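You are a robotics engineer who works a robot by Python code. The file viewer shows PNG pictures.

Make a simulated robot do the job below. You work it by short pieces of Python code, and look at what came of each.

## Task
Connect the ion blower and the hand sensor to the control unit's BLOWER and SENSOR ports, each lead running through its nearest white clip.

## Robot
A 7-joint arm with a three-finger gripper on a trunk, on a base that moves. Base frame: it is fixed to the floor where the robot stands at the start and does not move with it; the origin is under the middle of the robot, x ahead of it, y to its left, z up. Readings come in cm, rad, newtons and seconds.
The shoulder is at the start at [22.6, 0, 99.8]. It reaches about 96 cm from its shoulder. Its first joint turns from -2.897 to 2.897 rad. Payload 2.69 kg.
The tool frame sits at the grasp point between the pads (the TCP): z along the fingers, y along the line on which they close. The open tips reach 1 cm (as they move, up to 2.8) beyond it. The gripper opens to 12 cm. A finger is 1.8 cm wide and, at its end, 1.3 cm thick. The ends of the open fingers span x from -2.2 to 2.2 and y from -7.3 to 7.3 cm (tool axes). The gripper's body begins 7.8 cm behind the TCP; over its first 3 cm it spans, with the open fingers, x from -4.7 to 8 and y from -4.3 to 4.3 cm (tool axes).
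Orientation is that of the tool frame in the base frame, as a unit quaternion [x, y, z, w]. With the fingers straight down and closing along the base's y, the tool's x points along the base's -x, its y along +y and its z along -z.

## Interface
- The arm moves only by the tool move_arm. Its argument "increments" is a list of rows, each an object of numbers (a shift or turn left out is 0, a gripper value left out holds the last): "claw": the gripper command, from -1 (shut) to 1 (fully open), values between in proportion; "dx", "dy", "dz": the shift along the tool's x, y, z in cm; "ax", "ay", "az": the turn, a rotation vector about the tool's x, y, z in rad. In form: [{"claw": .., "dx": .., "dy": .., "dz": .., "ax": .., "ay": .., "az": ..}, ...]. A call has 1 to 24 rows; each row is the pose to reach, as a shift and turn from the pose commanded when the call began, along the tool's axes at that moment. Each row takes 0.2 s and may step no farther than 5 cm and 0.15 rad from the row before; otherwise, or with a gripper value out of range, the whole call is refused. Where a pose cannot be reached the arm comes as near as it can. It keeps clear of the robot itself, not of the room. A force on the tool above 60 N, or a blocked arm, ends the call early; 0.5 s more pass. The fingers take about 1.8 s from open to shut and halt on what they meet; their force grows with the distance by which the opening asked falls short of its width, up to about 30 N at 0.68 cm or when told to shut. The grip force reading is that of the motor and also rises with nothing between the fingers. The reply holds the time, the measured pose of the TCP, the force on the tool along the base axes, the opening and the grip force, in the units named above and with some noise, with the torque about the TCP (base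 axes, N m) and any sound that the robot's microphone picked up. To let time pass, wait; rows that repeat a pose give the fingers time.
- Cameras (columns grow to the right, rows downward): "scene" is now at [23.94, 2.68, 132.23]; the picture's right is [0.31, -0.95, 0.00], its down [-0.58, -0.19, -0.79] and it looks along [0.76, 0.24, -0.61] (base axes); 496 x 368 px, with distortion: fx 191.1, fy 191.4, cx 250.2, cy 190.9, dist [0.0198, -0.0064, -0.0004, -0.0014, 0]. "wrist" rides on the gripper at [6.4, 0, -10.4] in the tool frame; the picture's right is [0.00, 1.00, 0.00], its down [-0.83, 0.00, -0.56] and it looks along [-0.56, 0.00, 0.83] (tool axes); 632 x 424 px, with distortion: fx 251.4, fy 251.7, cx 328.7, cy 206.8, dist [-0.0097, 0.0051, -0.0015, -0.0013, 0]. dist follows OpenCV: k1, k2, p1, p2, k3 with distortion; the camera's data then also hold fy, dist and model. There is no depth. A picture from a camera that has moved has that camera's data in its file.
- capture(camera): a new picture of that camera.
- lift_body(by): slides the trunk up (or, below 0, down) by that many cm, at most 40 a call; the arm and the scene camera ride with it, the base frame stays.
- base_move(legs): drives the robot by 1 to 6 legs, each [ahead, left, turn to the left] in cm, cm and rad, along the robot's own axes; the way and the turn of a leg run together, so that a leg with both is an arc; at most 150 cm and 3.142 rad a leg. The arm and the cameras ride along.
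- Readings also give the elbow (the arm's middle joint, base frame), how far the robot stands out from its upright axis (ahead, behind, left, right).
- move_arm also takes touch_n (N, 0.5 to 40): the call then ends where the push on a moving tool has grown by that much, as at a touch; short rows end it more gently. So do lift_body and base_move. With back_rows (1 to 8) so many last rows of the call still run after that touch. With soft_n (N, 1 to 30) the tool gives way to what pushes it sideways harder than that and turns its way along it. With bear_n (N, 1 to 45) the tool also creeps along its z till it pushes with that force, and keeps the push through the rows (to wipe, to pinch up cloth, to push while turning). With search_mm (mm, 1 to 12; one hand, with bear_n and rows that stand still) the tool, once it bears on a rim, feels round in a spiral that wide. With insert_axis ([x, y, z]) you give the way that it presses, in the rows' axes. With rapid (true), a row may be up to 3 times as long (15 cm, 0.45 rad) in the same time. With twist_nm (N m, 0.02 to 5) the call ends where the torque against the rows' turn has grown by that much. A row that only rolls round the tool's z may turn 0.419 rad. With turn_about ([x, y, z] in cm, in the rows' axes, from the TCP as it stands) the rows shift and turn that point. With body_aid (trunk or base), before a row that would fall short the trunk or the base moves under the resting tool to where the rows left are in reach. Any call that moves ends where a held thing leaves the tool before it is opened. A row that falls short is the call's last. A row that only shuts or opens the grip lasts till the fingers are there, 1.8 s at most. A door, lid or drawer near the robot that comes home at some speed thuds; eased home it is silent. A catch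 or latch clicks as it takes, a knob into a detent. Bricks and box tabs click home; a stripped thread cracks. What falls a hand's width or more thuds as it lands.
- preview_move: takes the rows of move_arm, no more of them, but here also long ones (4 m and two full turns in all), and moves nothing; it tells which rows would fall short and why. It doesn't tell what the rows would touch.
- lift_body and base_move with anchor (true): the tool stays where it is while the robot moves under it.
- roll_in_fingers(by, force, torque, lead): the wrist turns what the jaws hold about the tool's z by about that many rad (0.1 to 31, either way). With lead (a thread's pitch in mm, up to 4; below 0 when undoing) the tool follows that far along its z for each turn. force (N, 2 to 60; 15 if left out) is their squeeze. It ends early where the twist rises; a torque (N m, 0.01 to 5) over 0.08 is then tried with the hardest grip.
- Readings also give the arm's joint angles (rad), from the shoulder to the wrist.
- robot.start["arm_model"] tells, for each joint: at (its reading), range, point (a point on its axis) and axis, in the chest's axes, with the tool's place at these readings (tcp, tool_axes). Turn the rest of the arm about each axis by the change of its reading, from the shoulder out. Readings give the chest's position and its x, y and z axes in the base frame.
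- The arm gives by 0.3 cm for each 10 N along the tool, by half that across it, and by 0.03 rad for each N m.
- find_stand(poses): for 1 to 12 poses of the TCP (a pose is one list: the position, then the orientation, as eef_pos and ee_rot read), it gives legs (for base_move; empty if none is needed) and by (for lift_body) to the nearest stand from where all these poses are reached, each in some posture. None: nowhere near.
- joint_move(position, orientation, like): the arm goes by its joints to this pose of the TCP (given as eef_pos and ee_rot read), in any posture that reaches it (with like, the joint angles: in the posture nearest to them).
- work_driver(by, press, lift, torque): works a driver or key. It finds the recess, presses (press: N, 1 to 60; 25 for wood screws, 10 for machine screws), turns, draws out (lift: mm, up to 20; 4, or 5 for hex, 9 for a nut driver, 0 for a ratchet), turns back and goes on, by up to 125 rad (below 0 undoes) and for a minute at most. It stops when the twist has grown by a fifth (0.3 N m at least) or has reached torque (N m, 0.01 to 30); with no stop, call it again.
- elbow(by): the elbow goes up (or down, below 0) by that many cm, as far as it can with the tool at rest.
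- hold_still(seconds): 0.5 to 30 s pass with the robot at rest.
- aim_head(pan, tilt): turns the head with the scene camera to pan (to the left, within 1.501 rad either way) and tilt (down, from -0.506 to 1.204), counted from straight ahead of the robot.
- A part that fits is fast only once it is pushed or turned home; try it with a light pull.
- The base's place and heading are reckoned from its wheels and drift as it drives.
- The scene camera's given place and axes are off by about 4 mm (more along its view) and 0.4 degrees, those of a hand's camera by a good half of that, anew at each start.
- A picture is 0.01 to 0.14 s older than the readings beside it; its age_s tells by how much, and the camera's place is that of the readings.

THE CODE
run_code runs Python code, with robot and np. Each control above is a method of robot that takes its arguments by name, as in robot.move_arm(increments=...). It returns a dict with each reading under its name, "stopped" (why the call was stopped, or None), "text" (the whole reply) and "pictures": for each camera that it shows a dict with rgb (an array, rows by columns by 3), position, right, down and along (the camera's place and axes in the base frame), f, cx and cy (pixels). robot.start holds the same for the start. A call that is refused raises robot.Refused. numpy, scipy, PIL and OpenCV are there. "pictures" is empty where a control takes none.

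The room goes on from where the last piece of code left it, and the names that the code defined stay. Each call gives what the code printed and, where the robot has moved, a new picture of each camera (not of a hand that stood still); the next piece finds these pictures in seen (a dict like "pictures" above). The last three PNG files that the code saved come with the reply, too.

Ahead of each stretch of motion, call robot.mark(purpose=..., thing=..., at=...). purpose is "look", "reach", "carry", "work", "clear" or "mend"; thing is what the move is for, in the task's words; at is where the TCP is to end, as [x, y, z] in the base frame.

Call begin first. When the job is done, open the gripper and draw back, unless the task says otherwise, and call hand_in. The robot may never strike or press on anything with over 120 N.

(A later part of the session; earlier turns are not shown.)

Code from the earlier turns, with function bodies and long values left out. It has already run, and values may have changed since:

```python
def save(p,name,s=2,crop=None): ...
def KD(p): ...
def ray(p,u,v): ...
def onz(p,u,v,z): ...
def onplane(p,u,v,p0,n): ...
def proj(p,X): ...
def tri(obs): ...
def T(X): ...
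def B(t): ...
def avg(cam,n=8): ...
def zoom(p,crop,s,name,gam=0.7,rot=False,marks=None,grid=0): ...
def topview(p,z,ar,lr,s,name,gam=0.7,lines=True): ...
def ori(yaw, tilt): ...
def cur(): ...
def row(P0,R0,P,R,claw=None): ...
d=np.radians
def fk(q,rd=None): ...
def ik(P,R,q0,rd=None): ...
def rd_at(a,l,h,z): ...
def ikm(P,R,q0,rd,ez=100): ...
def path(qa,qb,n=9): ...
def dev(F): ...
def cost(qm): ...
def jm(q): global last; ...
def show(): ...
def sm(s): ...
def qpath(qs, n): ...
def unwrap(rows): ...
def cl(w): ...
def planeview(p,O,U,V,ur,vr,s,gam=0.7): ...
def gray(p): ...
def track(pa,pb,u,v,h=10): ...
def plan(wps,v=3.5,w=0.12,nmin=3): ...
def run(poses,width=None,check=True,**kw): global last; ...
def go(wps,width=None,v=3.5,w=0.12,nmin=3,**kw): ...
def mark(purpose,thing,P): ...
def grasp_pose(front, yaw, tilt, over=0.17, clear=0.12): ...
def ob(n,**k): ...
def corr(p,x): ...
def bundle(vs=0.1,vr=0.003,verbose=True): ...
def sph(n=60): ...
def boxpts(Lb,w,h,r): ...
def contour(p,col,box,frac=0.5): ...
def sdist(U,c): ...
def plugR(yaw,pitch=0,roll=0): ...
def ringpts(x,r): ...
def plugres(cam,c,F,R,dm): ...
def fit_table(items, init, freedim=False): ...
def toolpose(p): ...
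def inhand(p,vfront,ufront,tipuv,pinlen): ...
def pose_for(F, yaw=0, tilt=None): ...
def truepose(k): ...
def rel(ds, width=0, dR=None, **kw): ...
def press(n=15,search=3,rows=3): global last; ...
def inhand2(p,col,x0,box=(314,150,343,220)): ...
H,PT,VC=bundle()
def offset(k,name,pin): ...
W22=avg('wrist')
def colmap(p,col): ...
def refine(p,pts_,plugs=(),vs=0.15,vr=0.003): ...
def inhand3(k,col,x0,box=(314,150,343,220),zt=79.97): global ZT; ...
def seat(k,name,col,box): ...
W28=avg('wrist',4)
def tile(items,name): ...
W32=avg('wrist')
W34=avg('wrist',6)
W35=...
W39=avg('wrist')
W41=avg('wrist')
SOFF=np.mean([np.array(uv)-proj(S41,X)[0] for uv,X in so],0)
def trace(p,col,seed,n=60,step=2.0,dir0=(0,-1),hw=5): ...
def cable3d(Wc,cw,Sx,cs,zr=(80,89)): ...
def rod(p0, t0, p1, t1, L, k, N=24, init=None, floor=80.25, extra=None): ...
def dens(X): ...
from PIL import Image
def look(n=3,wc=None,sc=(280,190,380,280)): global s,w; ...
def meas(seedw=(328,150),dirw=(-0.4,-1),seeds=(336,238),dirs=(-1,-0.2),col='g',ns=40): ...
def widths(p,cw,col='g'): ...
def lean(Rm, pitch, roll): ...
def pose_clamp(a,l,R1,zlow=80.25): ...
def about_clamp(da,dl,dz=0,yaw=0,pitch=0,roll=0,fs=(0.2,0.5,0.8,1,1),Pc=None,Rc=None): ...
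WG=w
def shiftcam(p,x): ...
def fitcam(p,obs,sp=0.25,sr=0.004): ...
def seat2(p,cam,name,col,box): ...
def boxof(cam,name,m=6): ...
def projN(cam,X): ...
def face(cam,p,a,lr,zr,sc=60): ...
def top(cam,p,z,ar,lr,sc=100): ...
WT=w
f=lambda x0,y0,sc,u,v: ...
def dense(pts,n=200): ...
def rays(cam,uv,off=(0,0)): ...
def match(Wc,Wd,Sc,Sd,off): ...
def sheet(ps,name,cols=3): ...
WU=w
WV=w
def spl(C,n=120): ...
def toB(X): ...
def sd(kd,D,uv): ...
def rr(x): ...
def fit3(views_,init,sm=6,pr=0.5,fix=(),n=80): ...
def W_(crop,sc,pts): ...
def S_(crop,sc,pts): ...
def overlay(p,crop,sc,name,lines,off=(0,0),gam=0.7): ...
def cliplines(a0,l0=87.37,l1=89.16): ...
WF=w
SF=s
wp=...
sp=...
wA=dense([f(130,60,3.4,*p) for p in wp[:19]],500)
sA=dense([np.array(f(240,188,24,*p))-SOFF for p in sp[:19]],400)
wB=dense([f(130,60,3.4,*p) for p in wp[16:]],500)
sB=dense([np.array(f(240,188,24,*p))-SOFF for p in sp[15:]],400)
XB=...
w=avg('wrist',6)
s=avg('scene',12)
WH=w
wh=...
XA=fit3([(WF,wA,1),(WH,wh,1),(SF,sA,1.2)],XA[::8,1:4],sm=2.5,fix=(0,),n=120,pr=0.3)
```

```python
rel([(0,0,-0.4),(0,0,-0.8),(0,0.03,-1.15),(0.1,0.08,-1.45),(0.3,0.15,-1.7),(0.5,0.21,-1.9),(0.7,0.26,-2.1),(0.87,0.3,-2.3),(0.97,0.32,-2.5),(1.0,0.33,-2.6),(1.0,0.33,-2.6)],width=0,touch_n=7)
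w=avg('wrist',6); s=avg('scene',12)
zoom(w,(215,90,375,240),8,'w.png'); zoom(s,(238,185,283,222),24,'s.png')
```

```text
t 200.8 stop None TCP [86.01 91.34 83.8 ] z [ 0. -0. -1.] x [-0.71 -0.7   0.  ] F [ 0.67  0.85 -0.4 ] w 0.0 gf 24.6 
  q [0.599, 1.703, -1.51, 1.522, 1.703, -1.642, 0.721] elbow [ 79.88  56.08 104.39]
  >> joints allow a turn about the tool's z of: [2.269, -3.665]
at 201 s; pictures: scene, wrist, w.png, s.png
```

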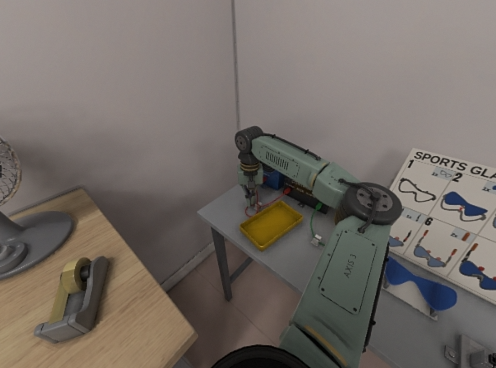

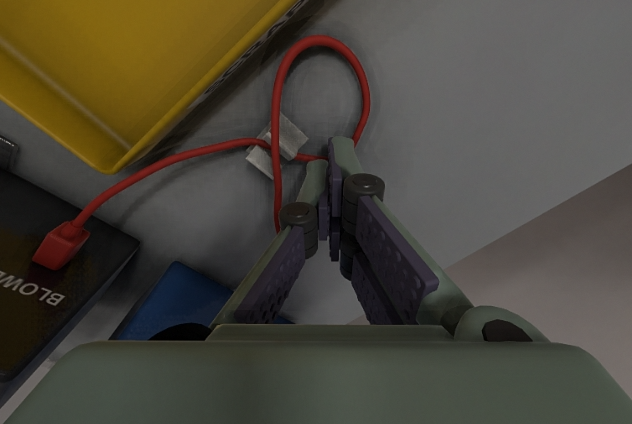

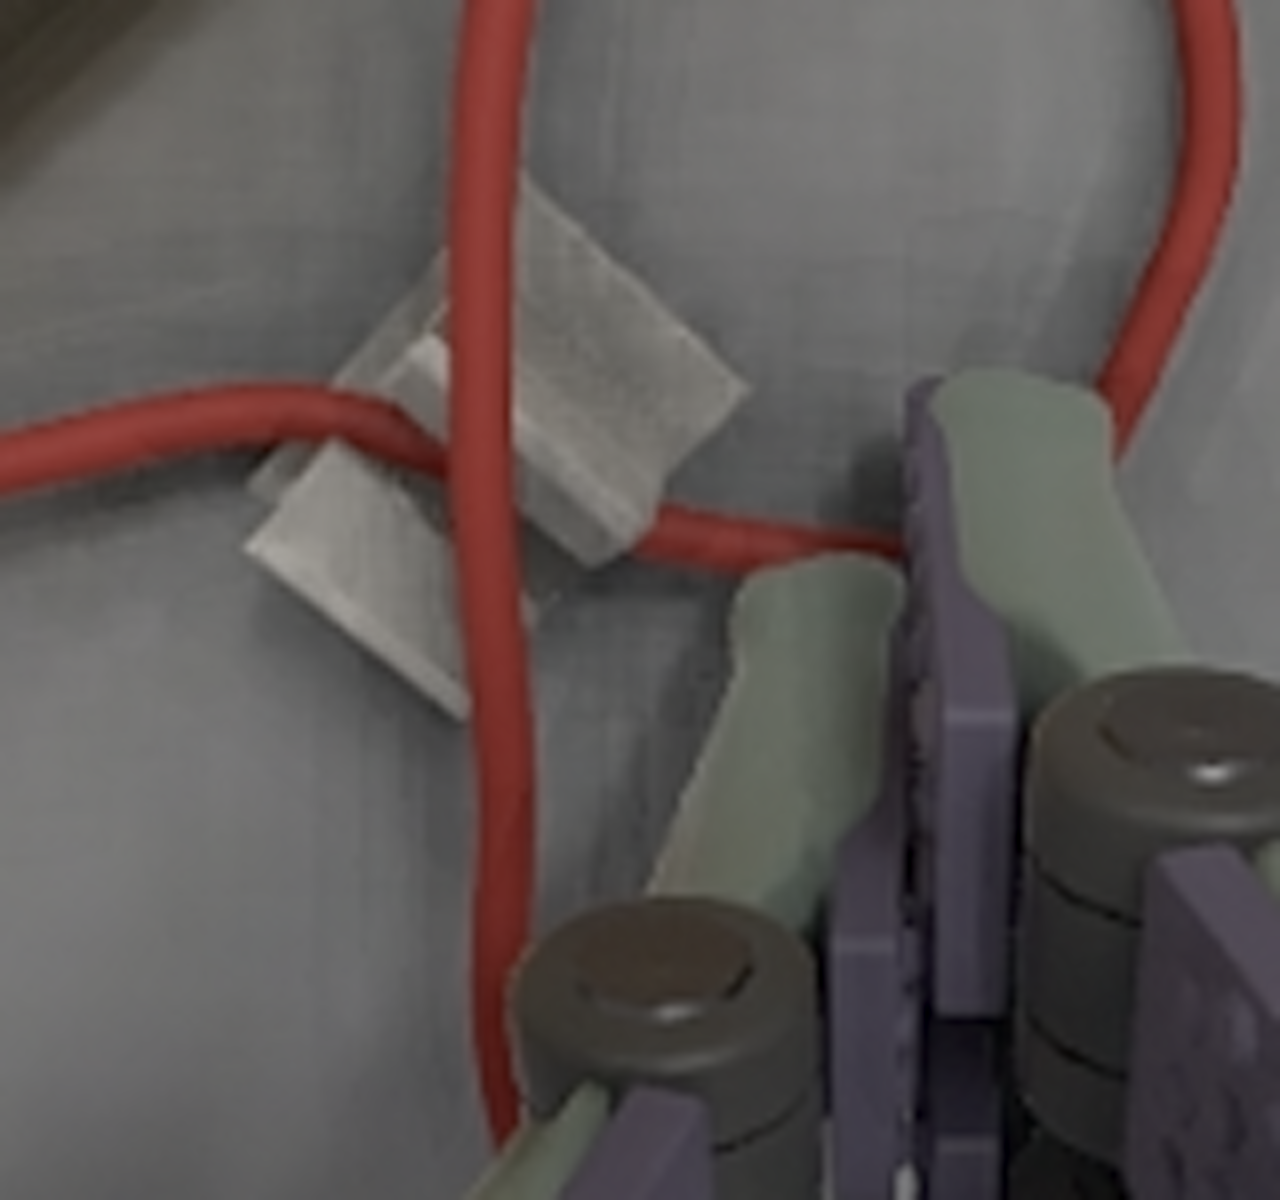

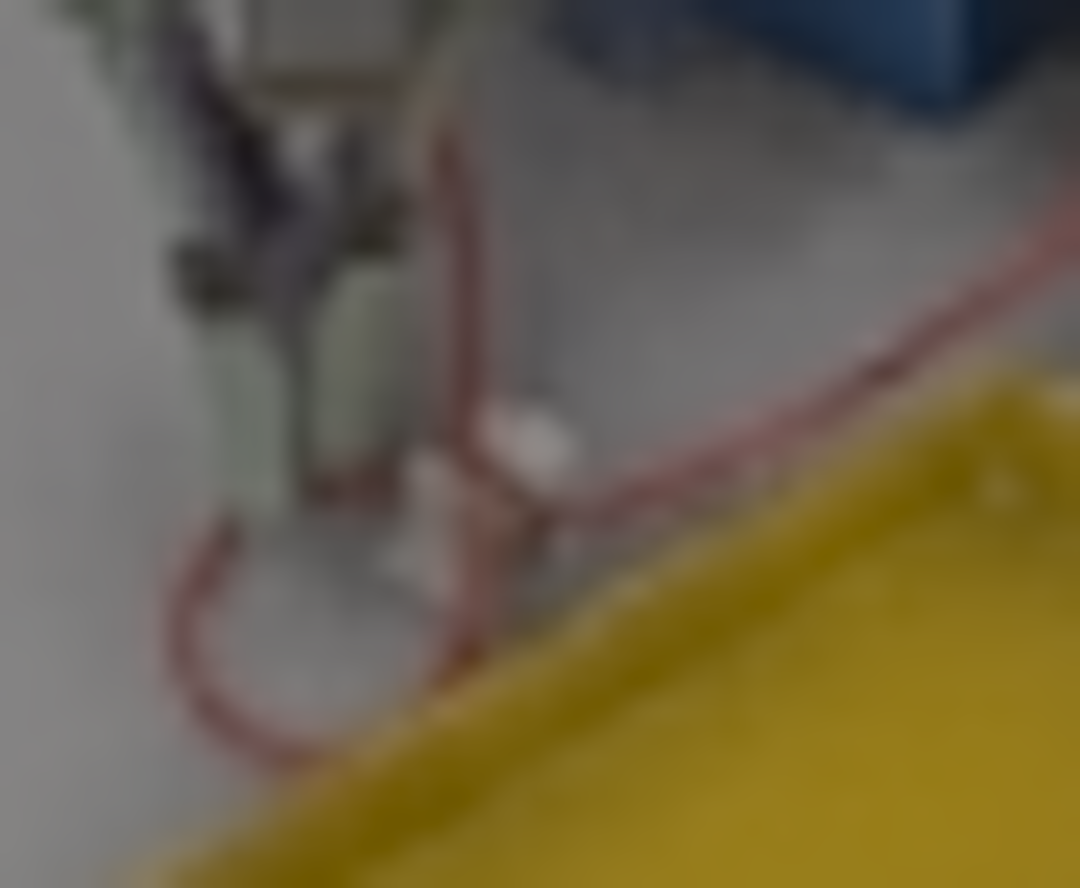

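```python
rel([(-0.15,0,-0.1),(-0.35,0,-0.22),(-0.52,0,-0.36),(-0.6,0,-0.5),(-0.6,0,-0.55),(-0.6,0,-0.55)],width=0,touch_n=5)
mark('clear','red lead (ion blower)',B([80,84,99]))
rel([(0,0,0.2),(0,0,0.6),(0,0,1.2),(0,0,2.0),(0,0,2.8),(0,0,3.4),(0,0,3.6)],width=0,touch_n=4)
w=avg('wrist',8); s=avg('scene',12); WI=w; SI=s
zoom(w,(215,70,375,220),8,'w.png'); zoom(s,(238,185,283,222),24,'s.png')
```

```text
t 202.2 stop None TCP [85.46 91.47 83.23] z [ 0. -0. -1.] x [-0.71 -0.7   0.  ] F [-0.5   0.57 -0.9 ] w 0.0 gf 24.3 
  q [0.6, 1.696, -1.513, 1.543, 1.696, -1.635, 0.738] elbow [ 80.27  55.82 104.26]
  >> joints allow a turn about the tool's z of: [2.443, -3.665]
t 204.4 stop None TCP [85.37 91.43 86.85] z [ 0. -0. -1.] x [-0.71 -0.7   0.  ] F [ 0.12 -0.7   0.3 ] w 0.0 gf 24.9 
  q [0.597, 1.754, -1.475, 1.518, 1.752, -1.679, 0.73] elbow [ 79.82  56.03 106.03]
  >> joints allow a turn about the tool's z of: [2.443, -3.665]
at 204 s; pictures: scene, wrist, w.png, s.png
```

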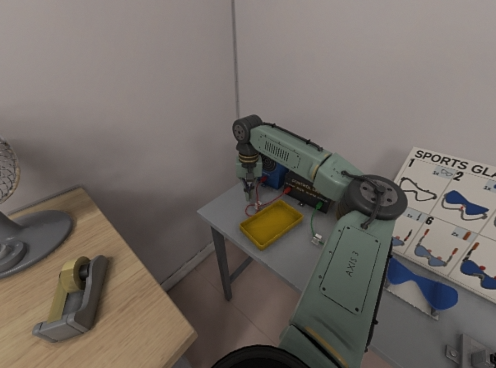

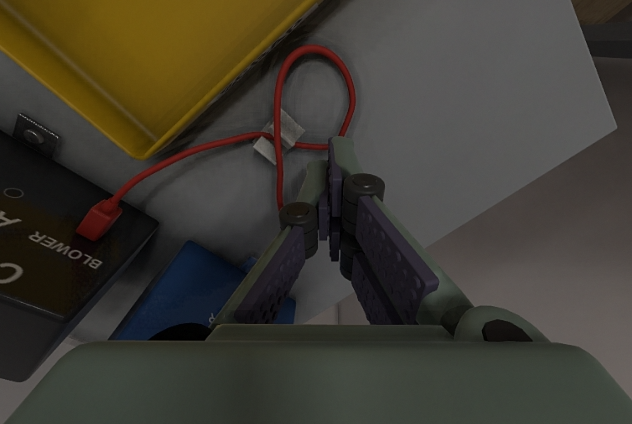

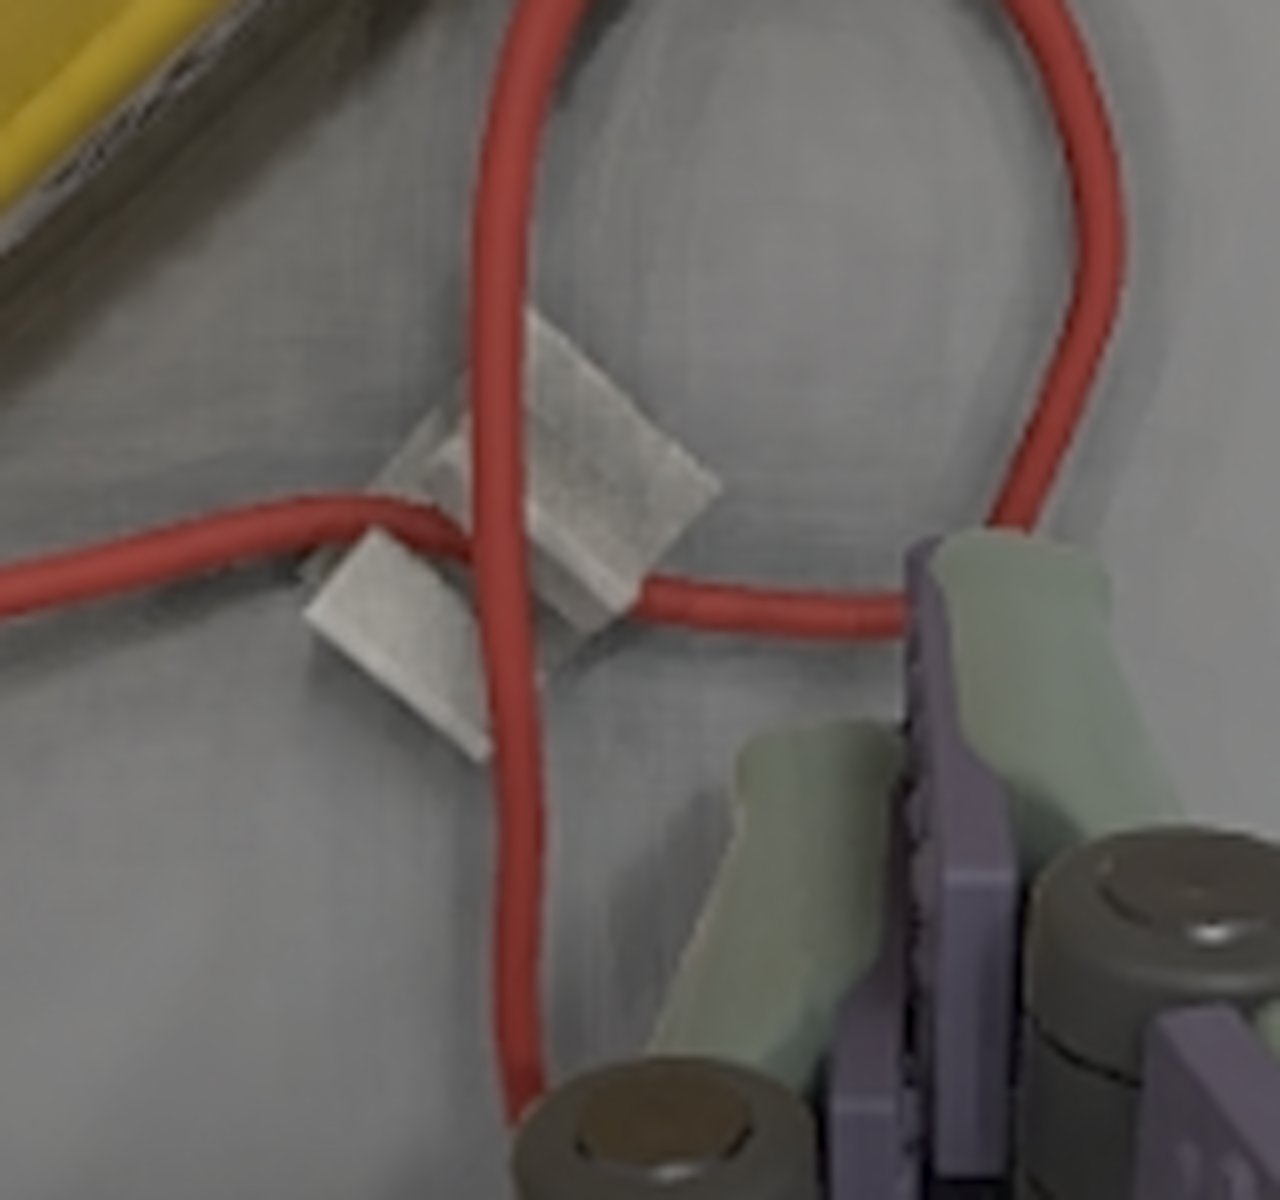

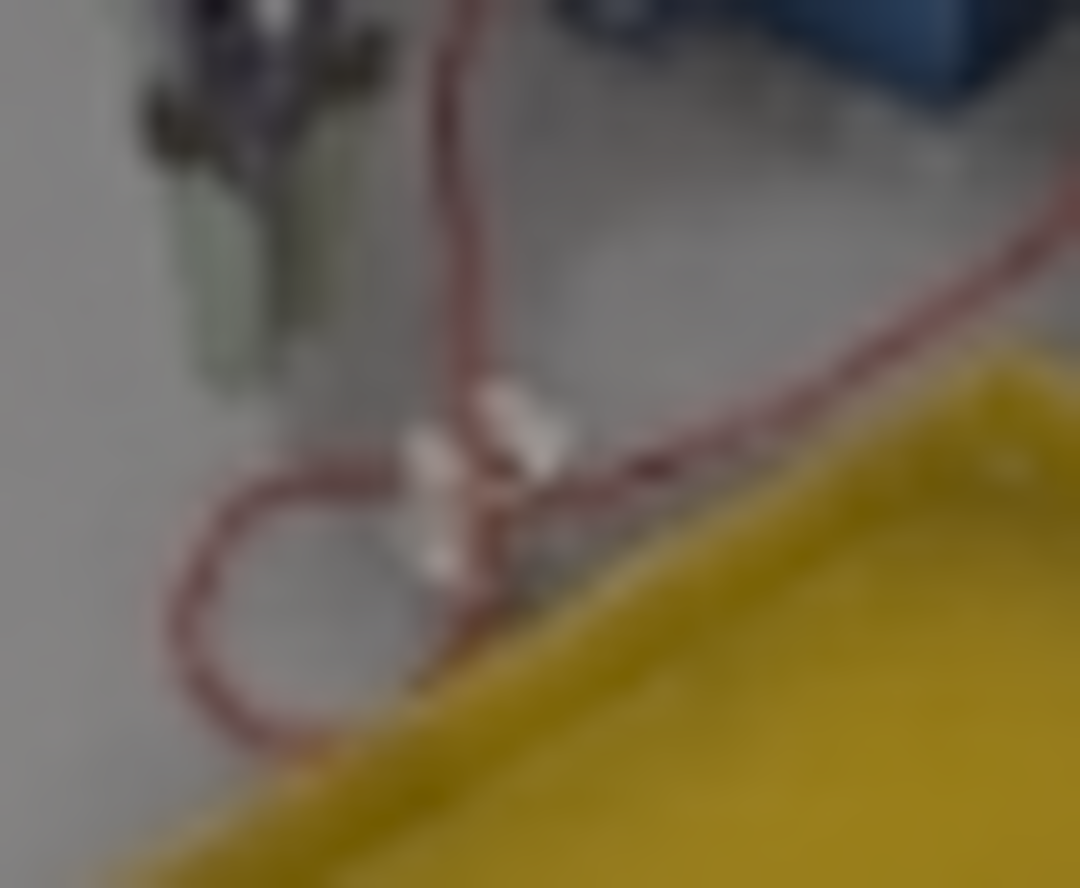

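```python
def tone(im,top_=140): return np.clip(255*(np.clip(im,0,255)/top_)**0.7,0,255).astype(np.uint8)
def faces(views_,a,lc,name):
    ims_=[]
    for p in views_:
        cam=corr(p,H)
        im=tone(face(cam,p,a,(lc-2.5,lc+2.5),(78.5,87.5),60)); im[::60,::3]=(0,255,255); im[::3,::150]=(0,255,255); ims_.append(im)
        print(name,T(cam['position']))
    Image.fromarray(np.concatenate(ims_,1)).save(name)
faces([W28,WV,WF,WH,WI],100.40,82.85,'b.png')
faces([WT,WV,WU,WF],100.37,94.83,'p.png')
```

```text
b.png [88.09 94.72 95.25]
b.png [84.37 74.84 98.17]
b.png [ 76.64  87.35 103.72]
b.png [80.24 86.46 96.86]
b.png [80.69 86.77 97.4 ]
p.png [ 80.85  77.63 101.99]
p.png [84.37 74.84 98.17]
p.png [82.33 74.56 94.62]
p.png [ 76.64  87.35 103.72]
at 204 s; pictures: b.png, p.png
```

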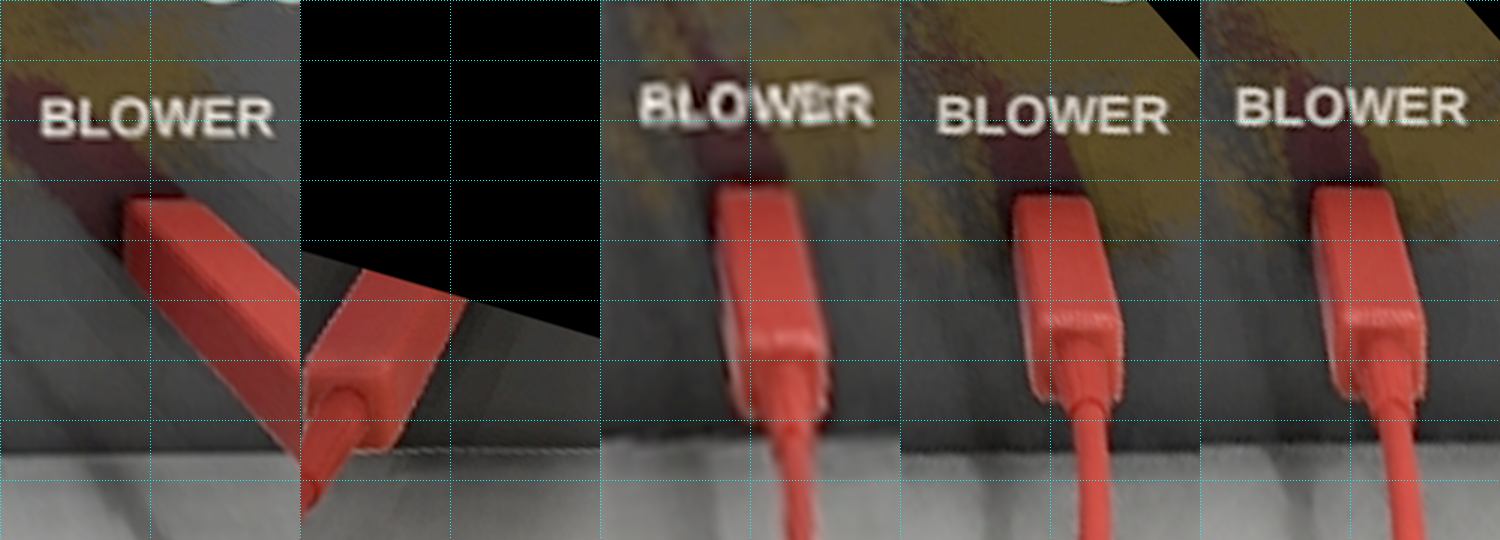

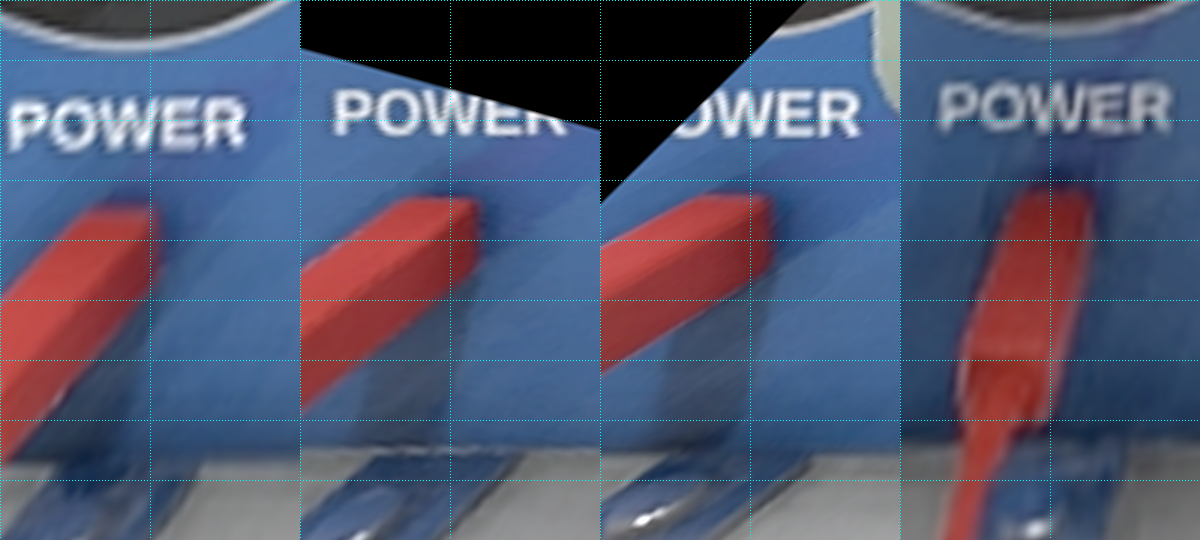

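```python
def vis(p,name):
    uv=np.ravel(proj(p,PT[name])); return 5<uv[0]<627 and 5<uv[1]<330 and (PT[name]-p['position'])@p['along']>0
allv={k:v for k,v in globals().items() if isinstance(v,dict) and 'rgb' in v and 'position' in v and v['rgb'].shape[1]==632 and k.startswith('W') and not k.endswith(('c','r'))}
print([k for k,p in allv.items() if vis(p,'sens_port')]); print([k for k,p in allv.items() if vis(p,'signal')])
faces([W22,W32,W34,W35,WG,WU],100.42,69.64,'b.png')
faces([W35,W39,W41,WG,WT,WU],100.43,58.27,'p.png')
```

```text
['W3', 'W4', 'W5', 'W6', 'W7', 'W8', 'W12', 'W13', 'W14', 'W15', 'W16', 'W19', 'W20', 'W21', 'Wx', 'W22', 'W23', 'W24', 'W32', 'W33', 'W34', 'W35', 'WG', 'WT', 'WU', 'WF']
['W3', 'W4', 'W5', 'W9', 'W12', 'W13', 'W14', 'W15', 'Wx', 'W22', 'W23', 'W24', 'W32', 'W33', 'W34', 'W35', 'W39', 'W40', 'W41', 'WG', 'WT', 'WU', 'WF']
b.png [85.71 62.56 95.71]
b.png [87.7  58.13 95.78]
b.png [90.13 58.35 96.42]
b.png [89.88 58.14 96.28]
b.png [ 83.76  66.15 101.65]
b.png [82.33 74.56 94.62]
p.png [89.88 58.14 96.28]
p.png [87.28 67.15 95.7 ]
p.png [89.11 66.   97.48]
p.png [ 83.76  66.15 101.65]
p.png [ 80.85  77.63 101.99]
p.png [82.33 74.56 94.62]
at 204 s; pictures: b.png, p.png
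```

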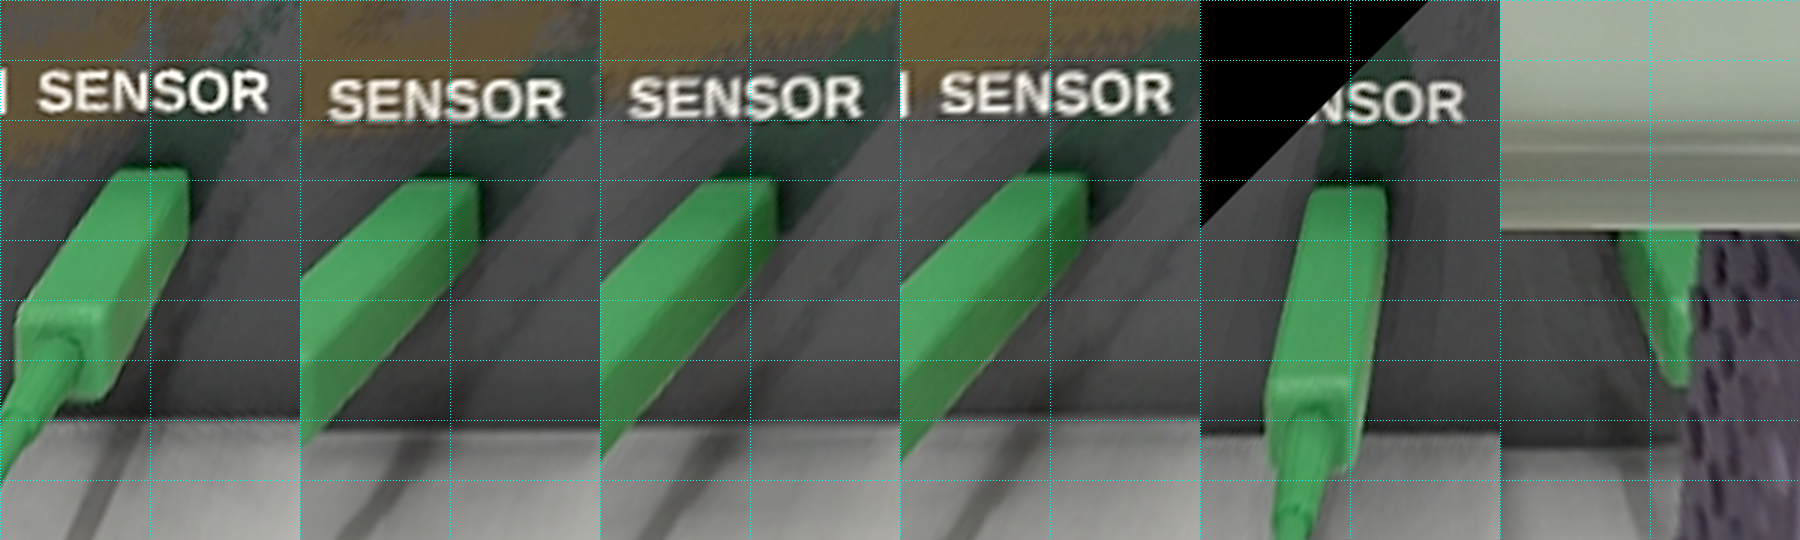

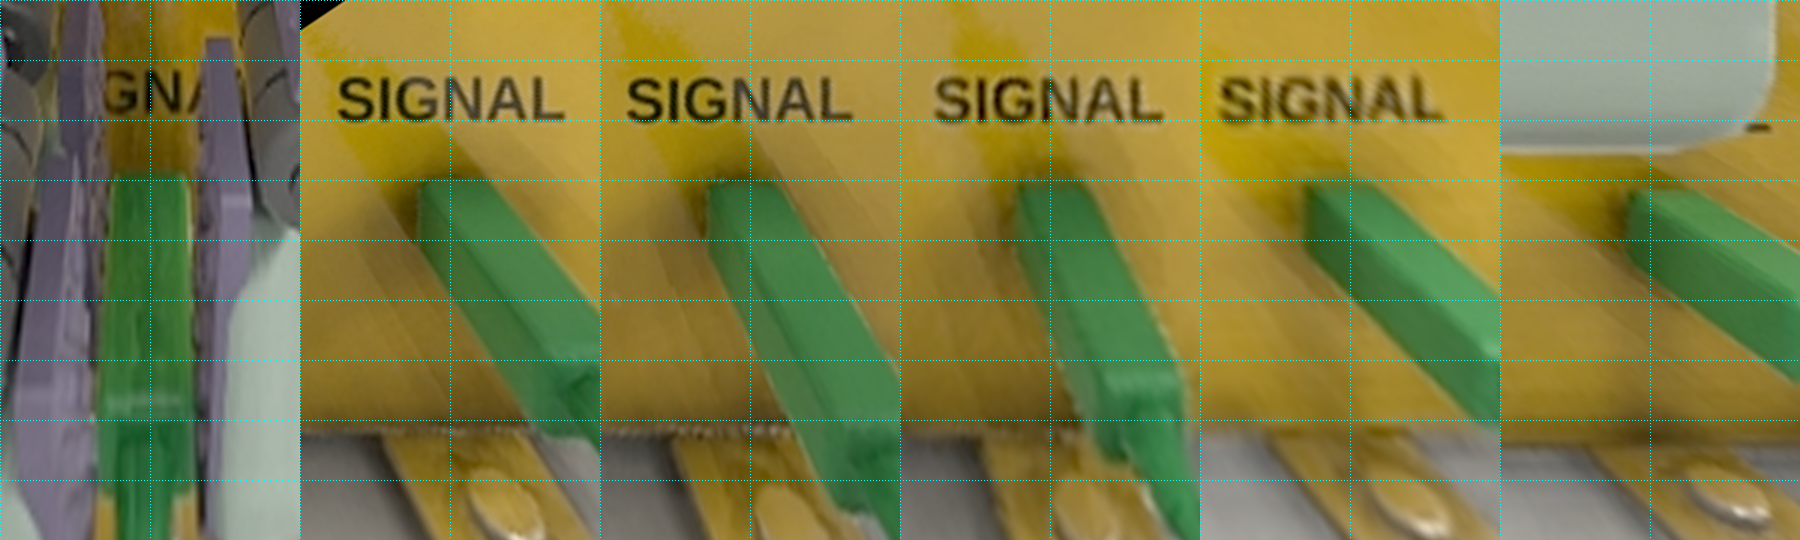

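```python
mark('clear','both leads, job finished',B([74.0,71.0,101.0]))
go([(B([84.6,88.0,90.8]),ori(d(38),0)),(B([82.5,76.5,93.5]),ori(d(5),0))],width=12,v=2.6)
w=avg('wrist',10); s=avg('scene',10); WJ=w; SJ=s
zoom(w,(20,40,620,340),2.4,'w.png')
faces([W22,W35,WG,WJ],100.42,69.64,'b.png')
```

```text
t 206.9 stop None TCP [82.63 76.37 93.39] z [-0.  0. -1.] x [-1.   -0.09  0.  ] F [-0.38  0.19  0.4 ] w 11.99 gf 0.0 
  q [1.031, 1.876, -1.318, 1.883, 1.944, -1.705, 1.395] elbow [ 76.17  41.35 110.9 ]
  >> joints allow a turn about the tool's z of: [1.745, -4.363]
b.png [85.71 62.56 95.71]
b.png [89.88 58.14 96.28]
b.png [ 83.76  66.15 101.65]
b.png [ 76.11  75.93 103.87]
at 207 s; pictures: scene, wrist, w.png, b.png
```

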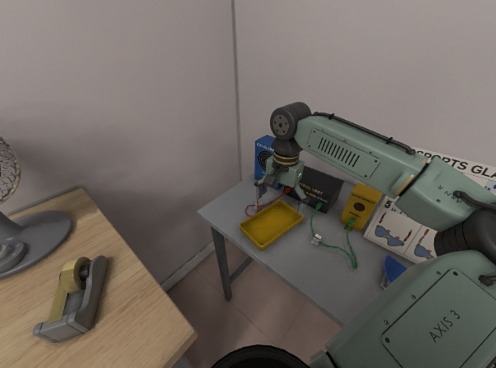

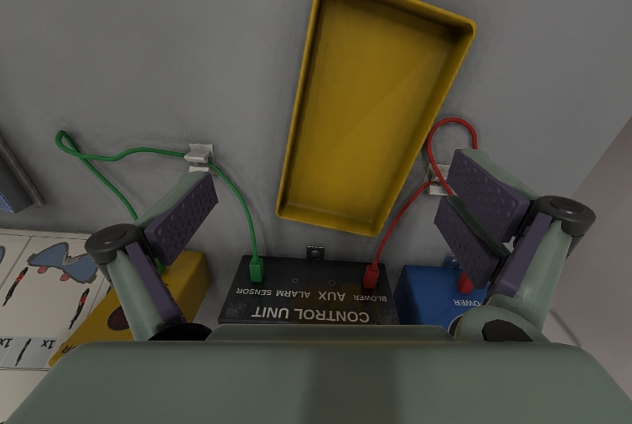

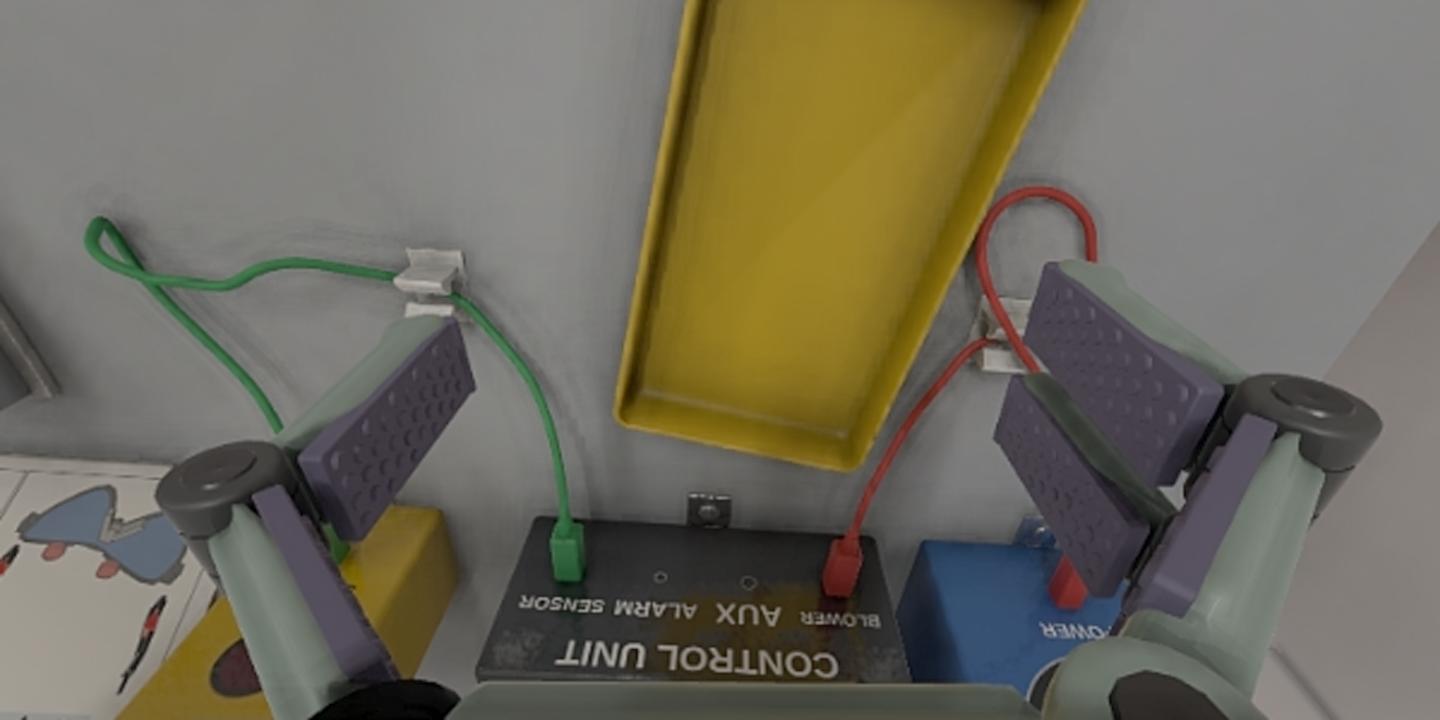

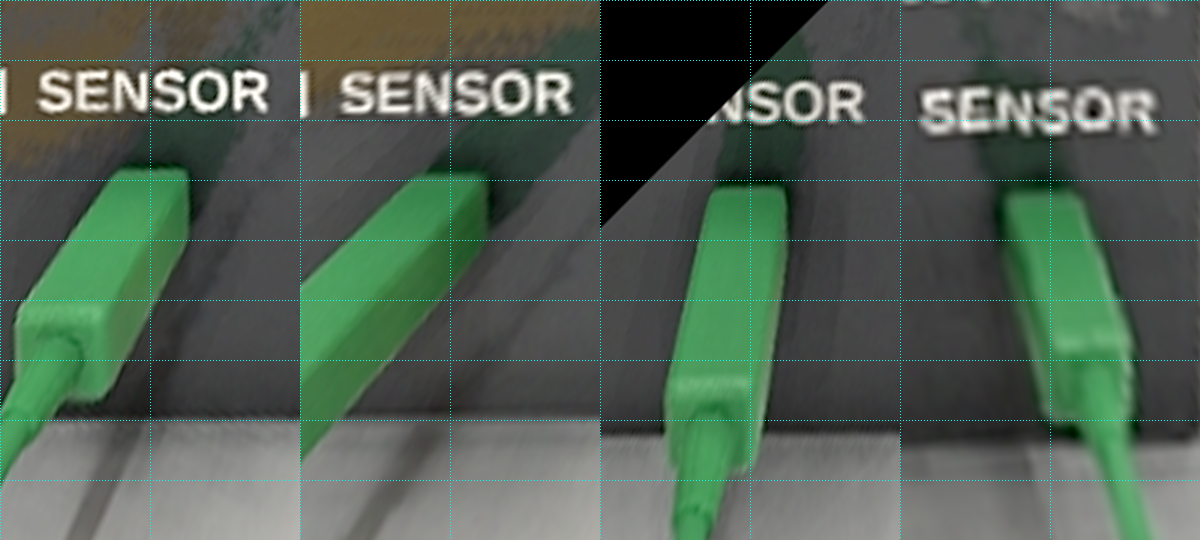

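```python
print([np.round(T(onz(WJ,u,v,82.8))[:2],1) for u,v in [(475,22),(277,214),(376,236)]])
go([(B([74.0,72.0,101.0]),ori(d(2),0))],width=12,v=2.6)
r=robot.hold_still(seconds=3)
w=avg('wrist',8); s=avg('scene',10)
zoom(w,(90,90,540,330),3.2,'w.png'); zoom(s,(235,130,385,280),7,'s.png')
```

```text
[array([74.3, 85.8]), array([91.6, 72.2]), array([93.5, 82.9])]
t 208.5 stop None TCP [ 73.92  72.09 101.19] z [-0. -0. -1.] x [-1.   -0.04  0.  ] F [-0.57 -0.18 -0.4 ] w 11.99 gf 0.1 
  q [1.18, 1.976, -1.063, 2.051, 2.176, -1.791, 1.581] elbow [ 72.94  37.43 114.83]
  >> joints allow a turn about the tool's z of: [0.524, -4.712]
at 212 s; pictures: scene, wrist, w.png, s.png
```

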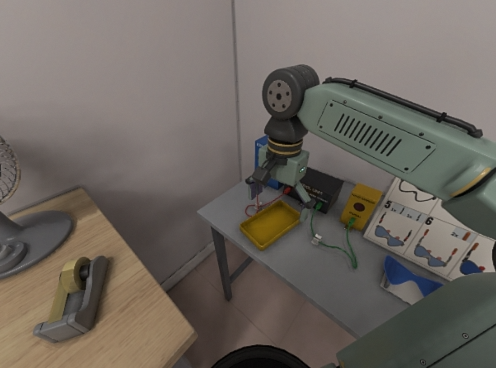

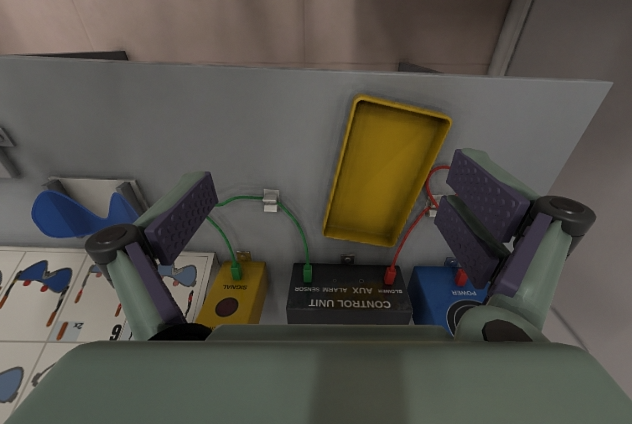

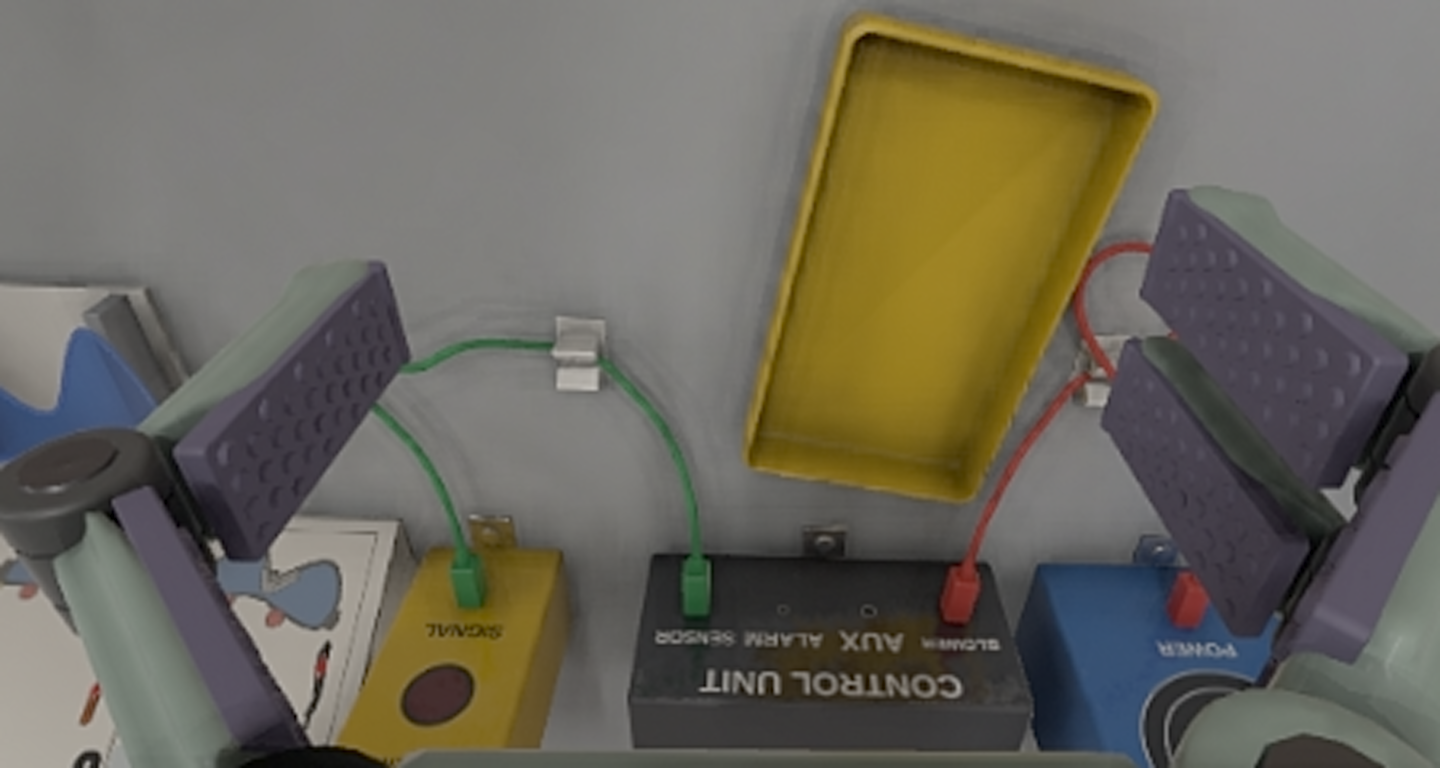

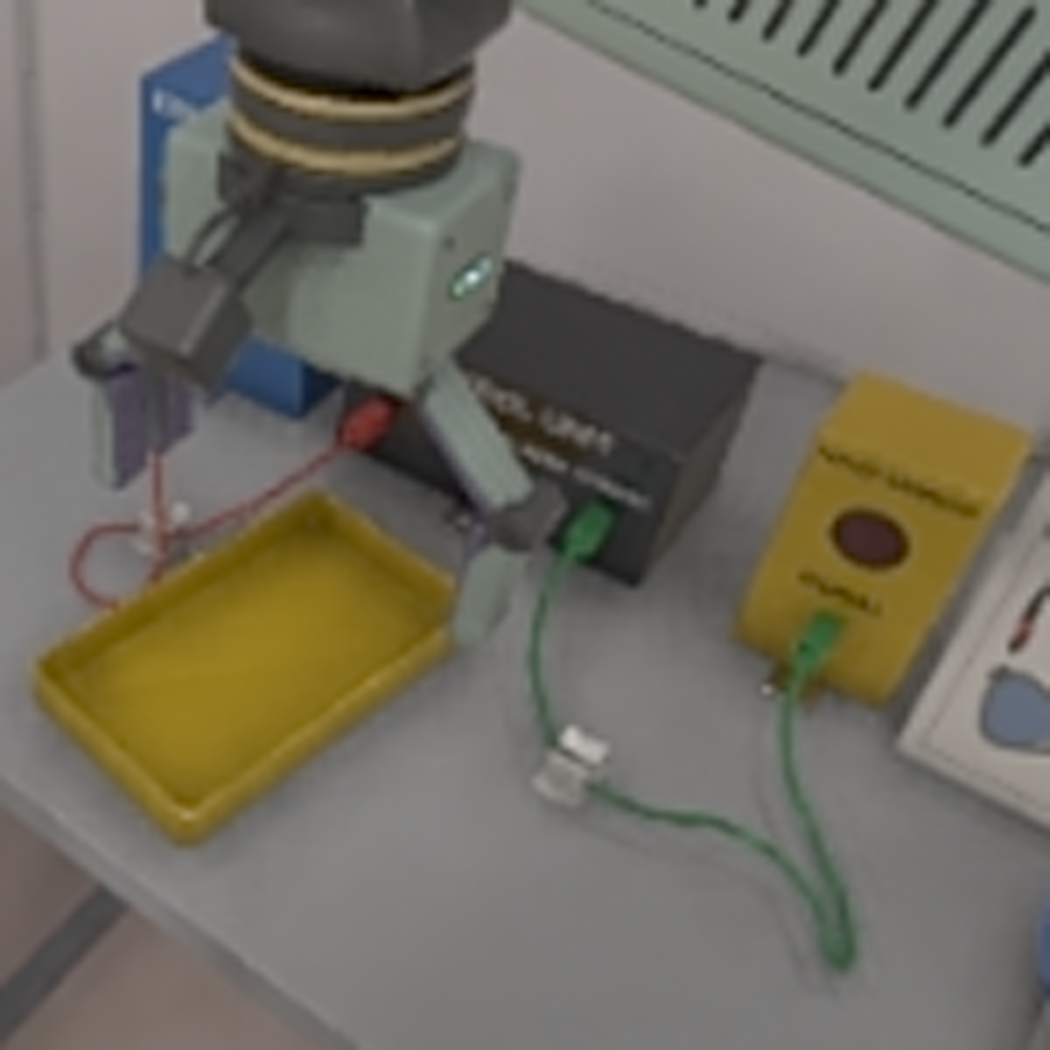

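```python
s=avg('scene',16)
zoom(SI,(238,190,276,222),15,'a.png'); zoom(s,(238,190,276,222),15,'b.png'); zoom(SF,(238,190,276,222),15,'c.png')
Image.fromarray(np.concatenate([np.array(Image.open(n).convert('RGB')) for n in('c.png','a.png','b.png')],1)).save('s.png')
```

```text
at 212 s; pictures: b.png, c.png, s.png
```

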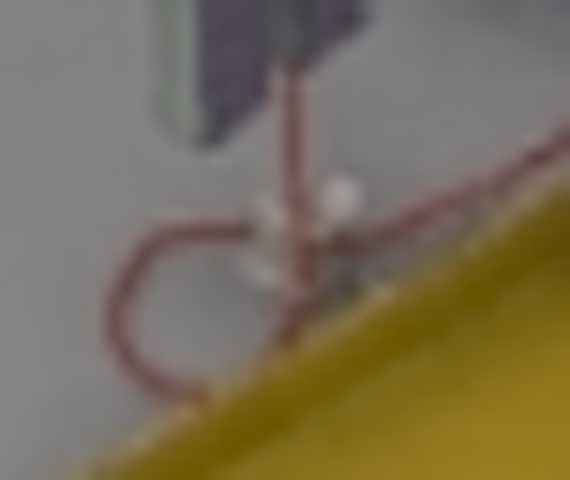

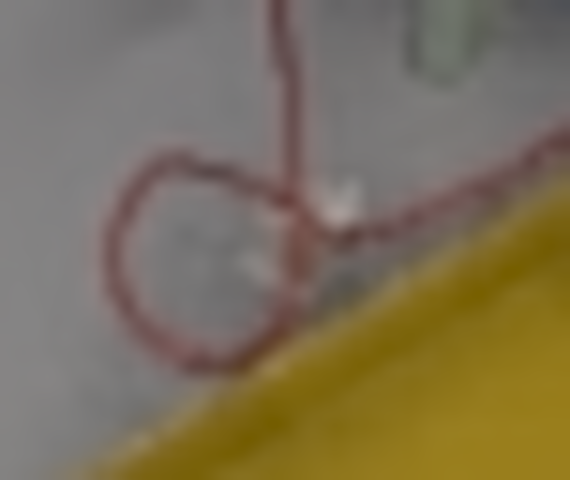

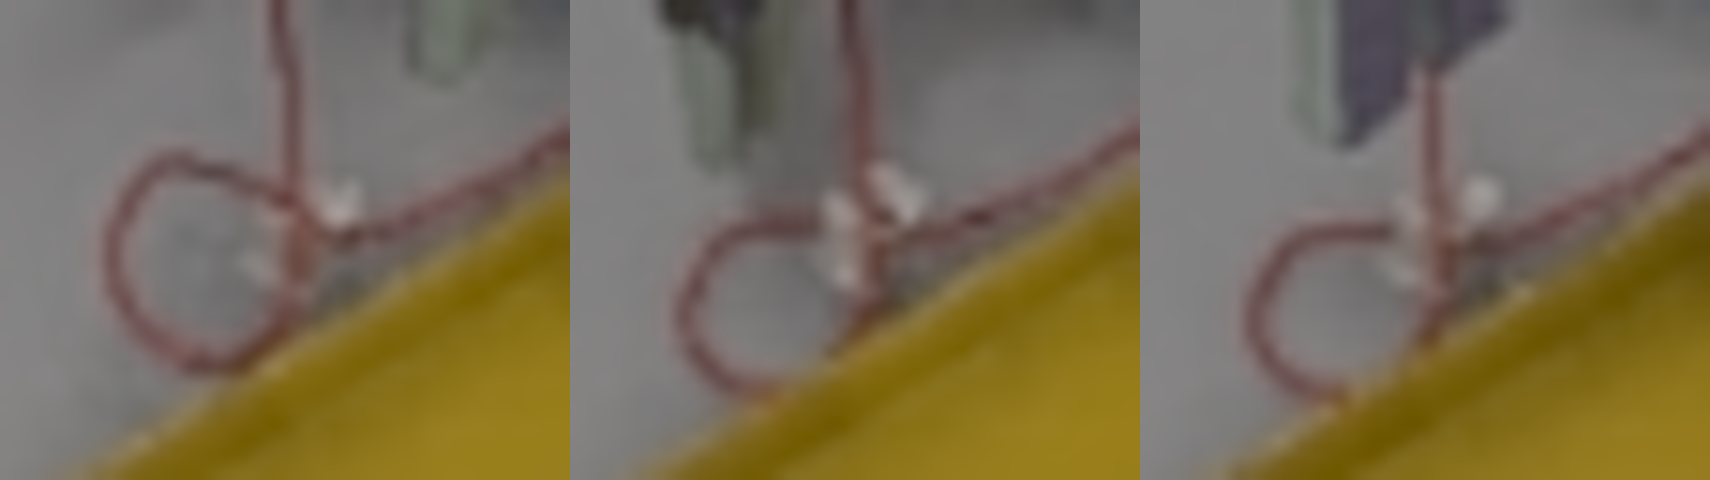

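Request:
hand_in()

```text
Handed in.
```

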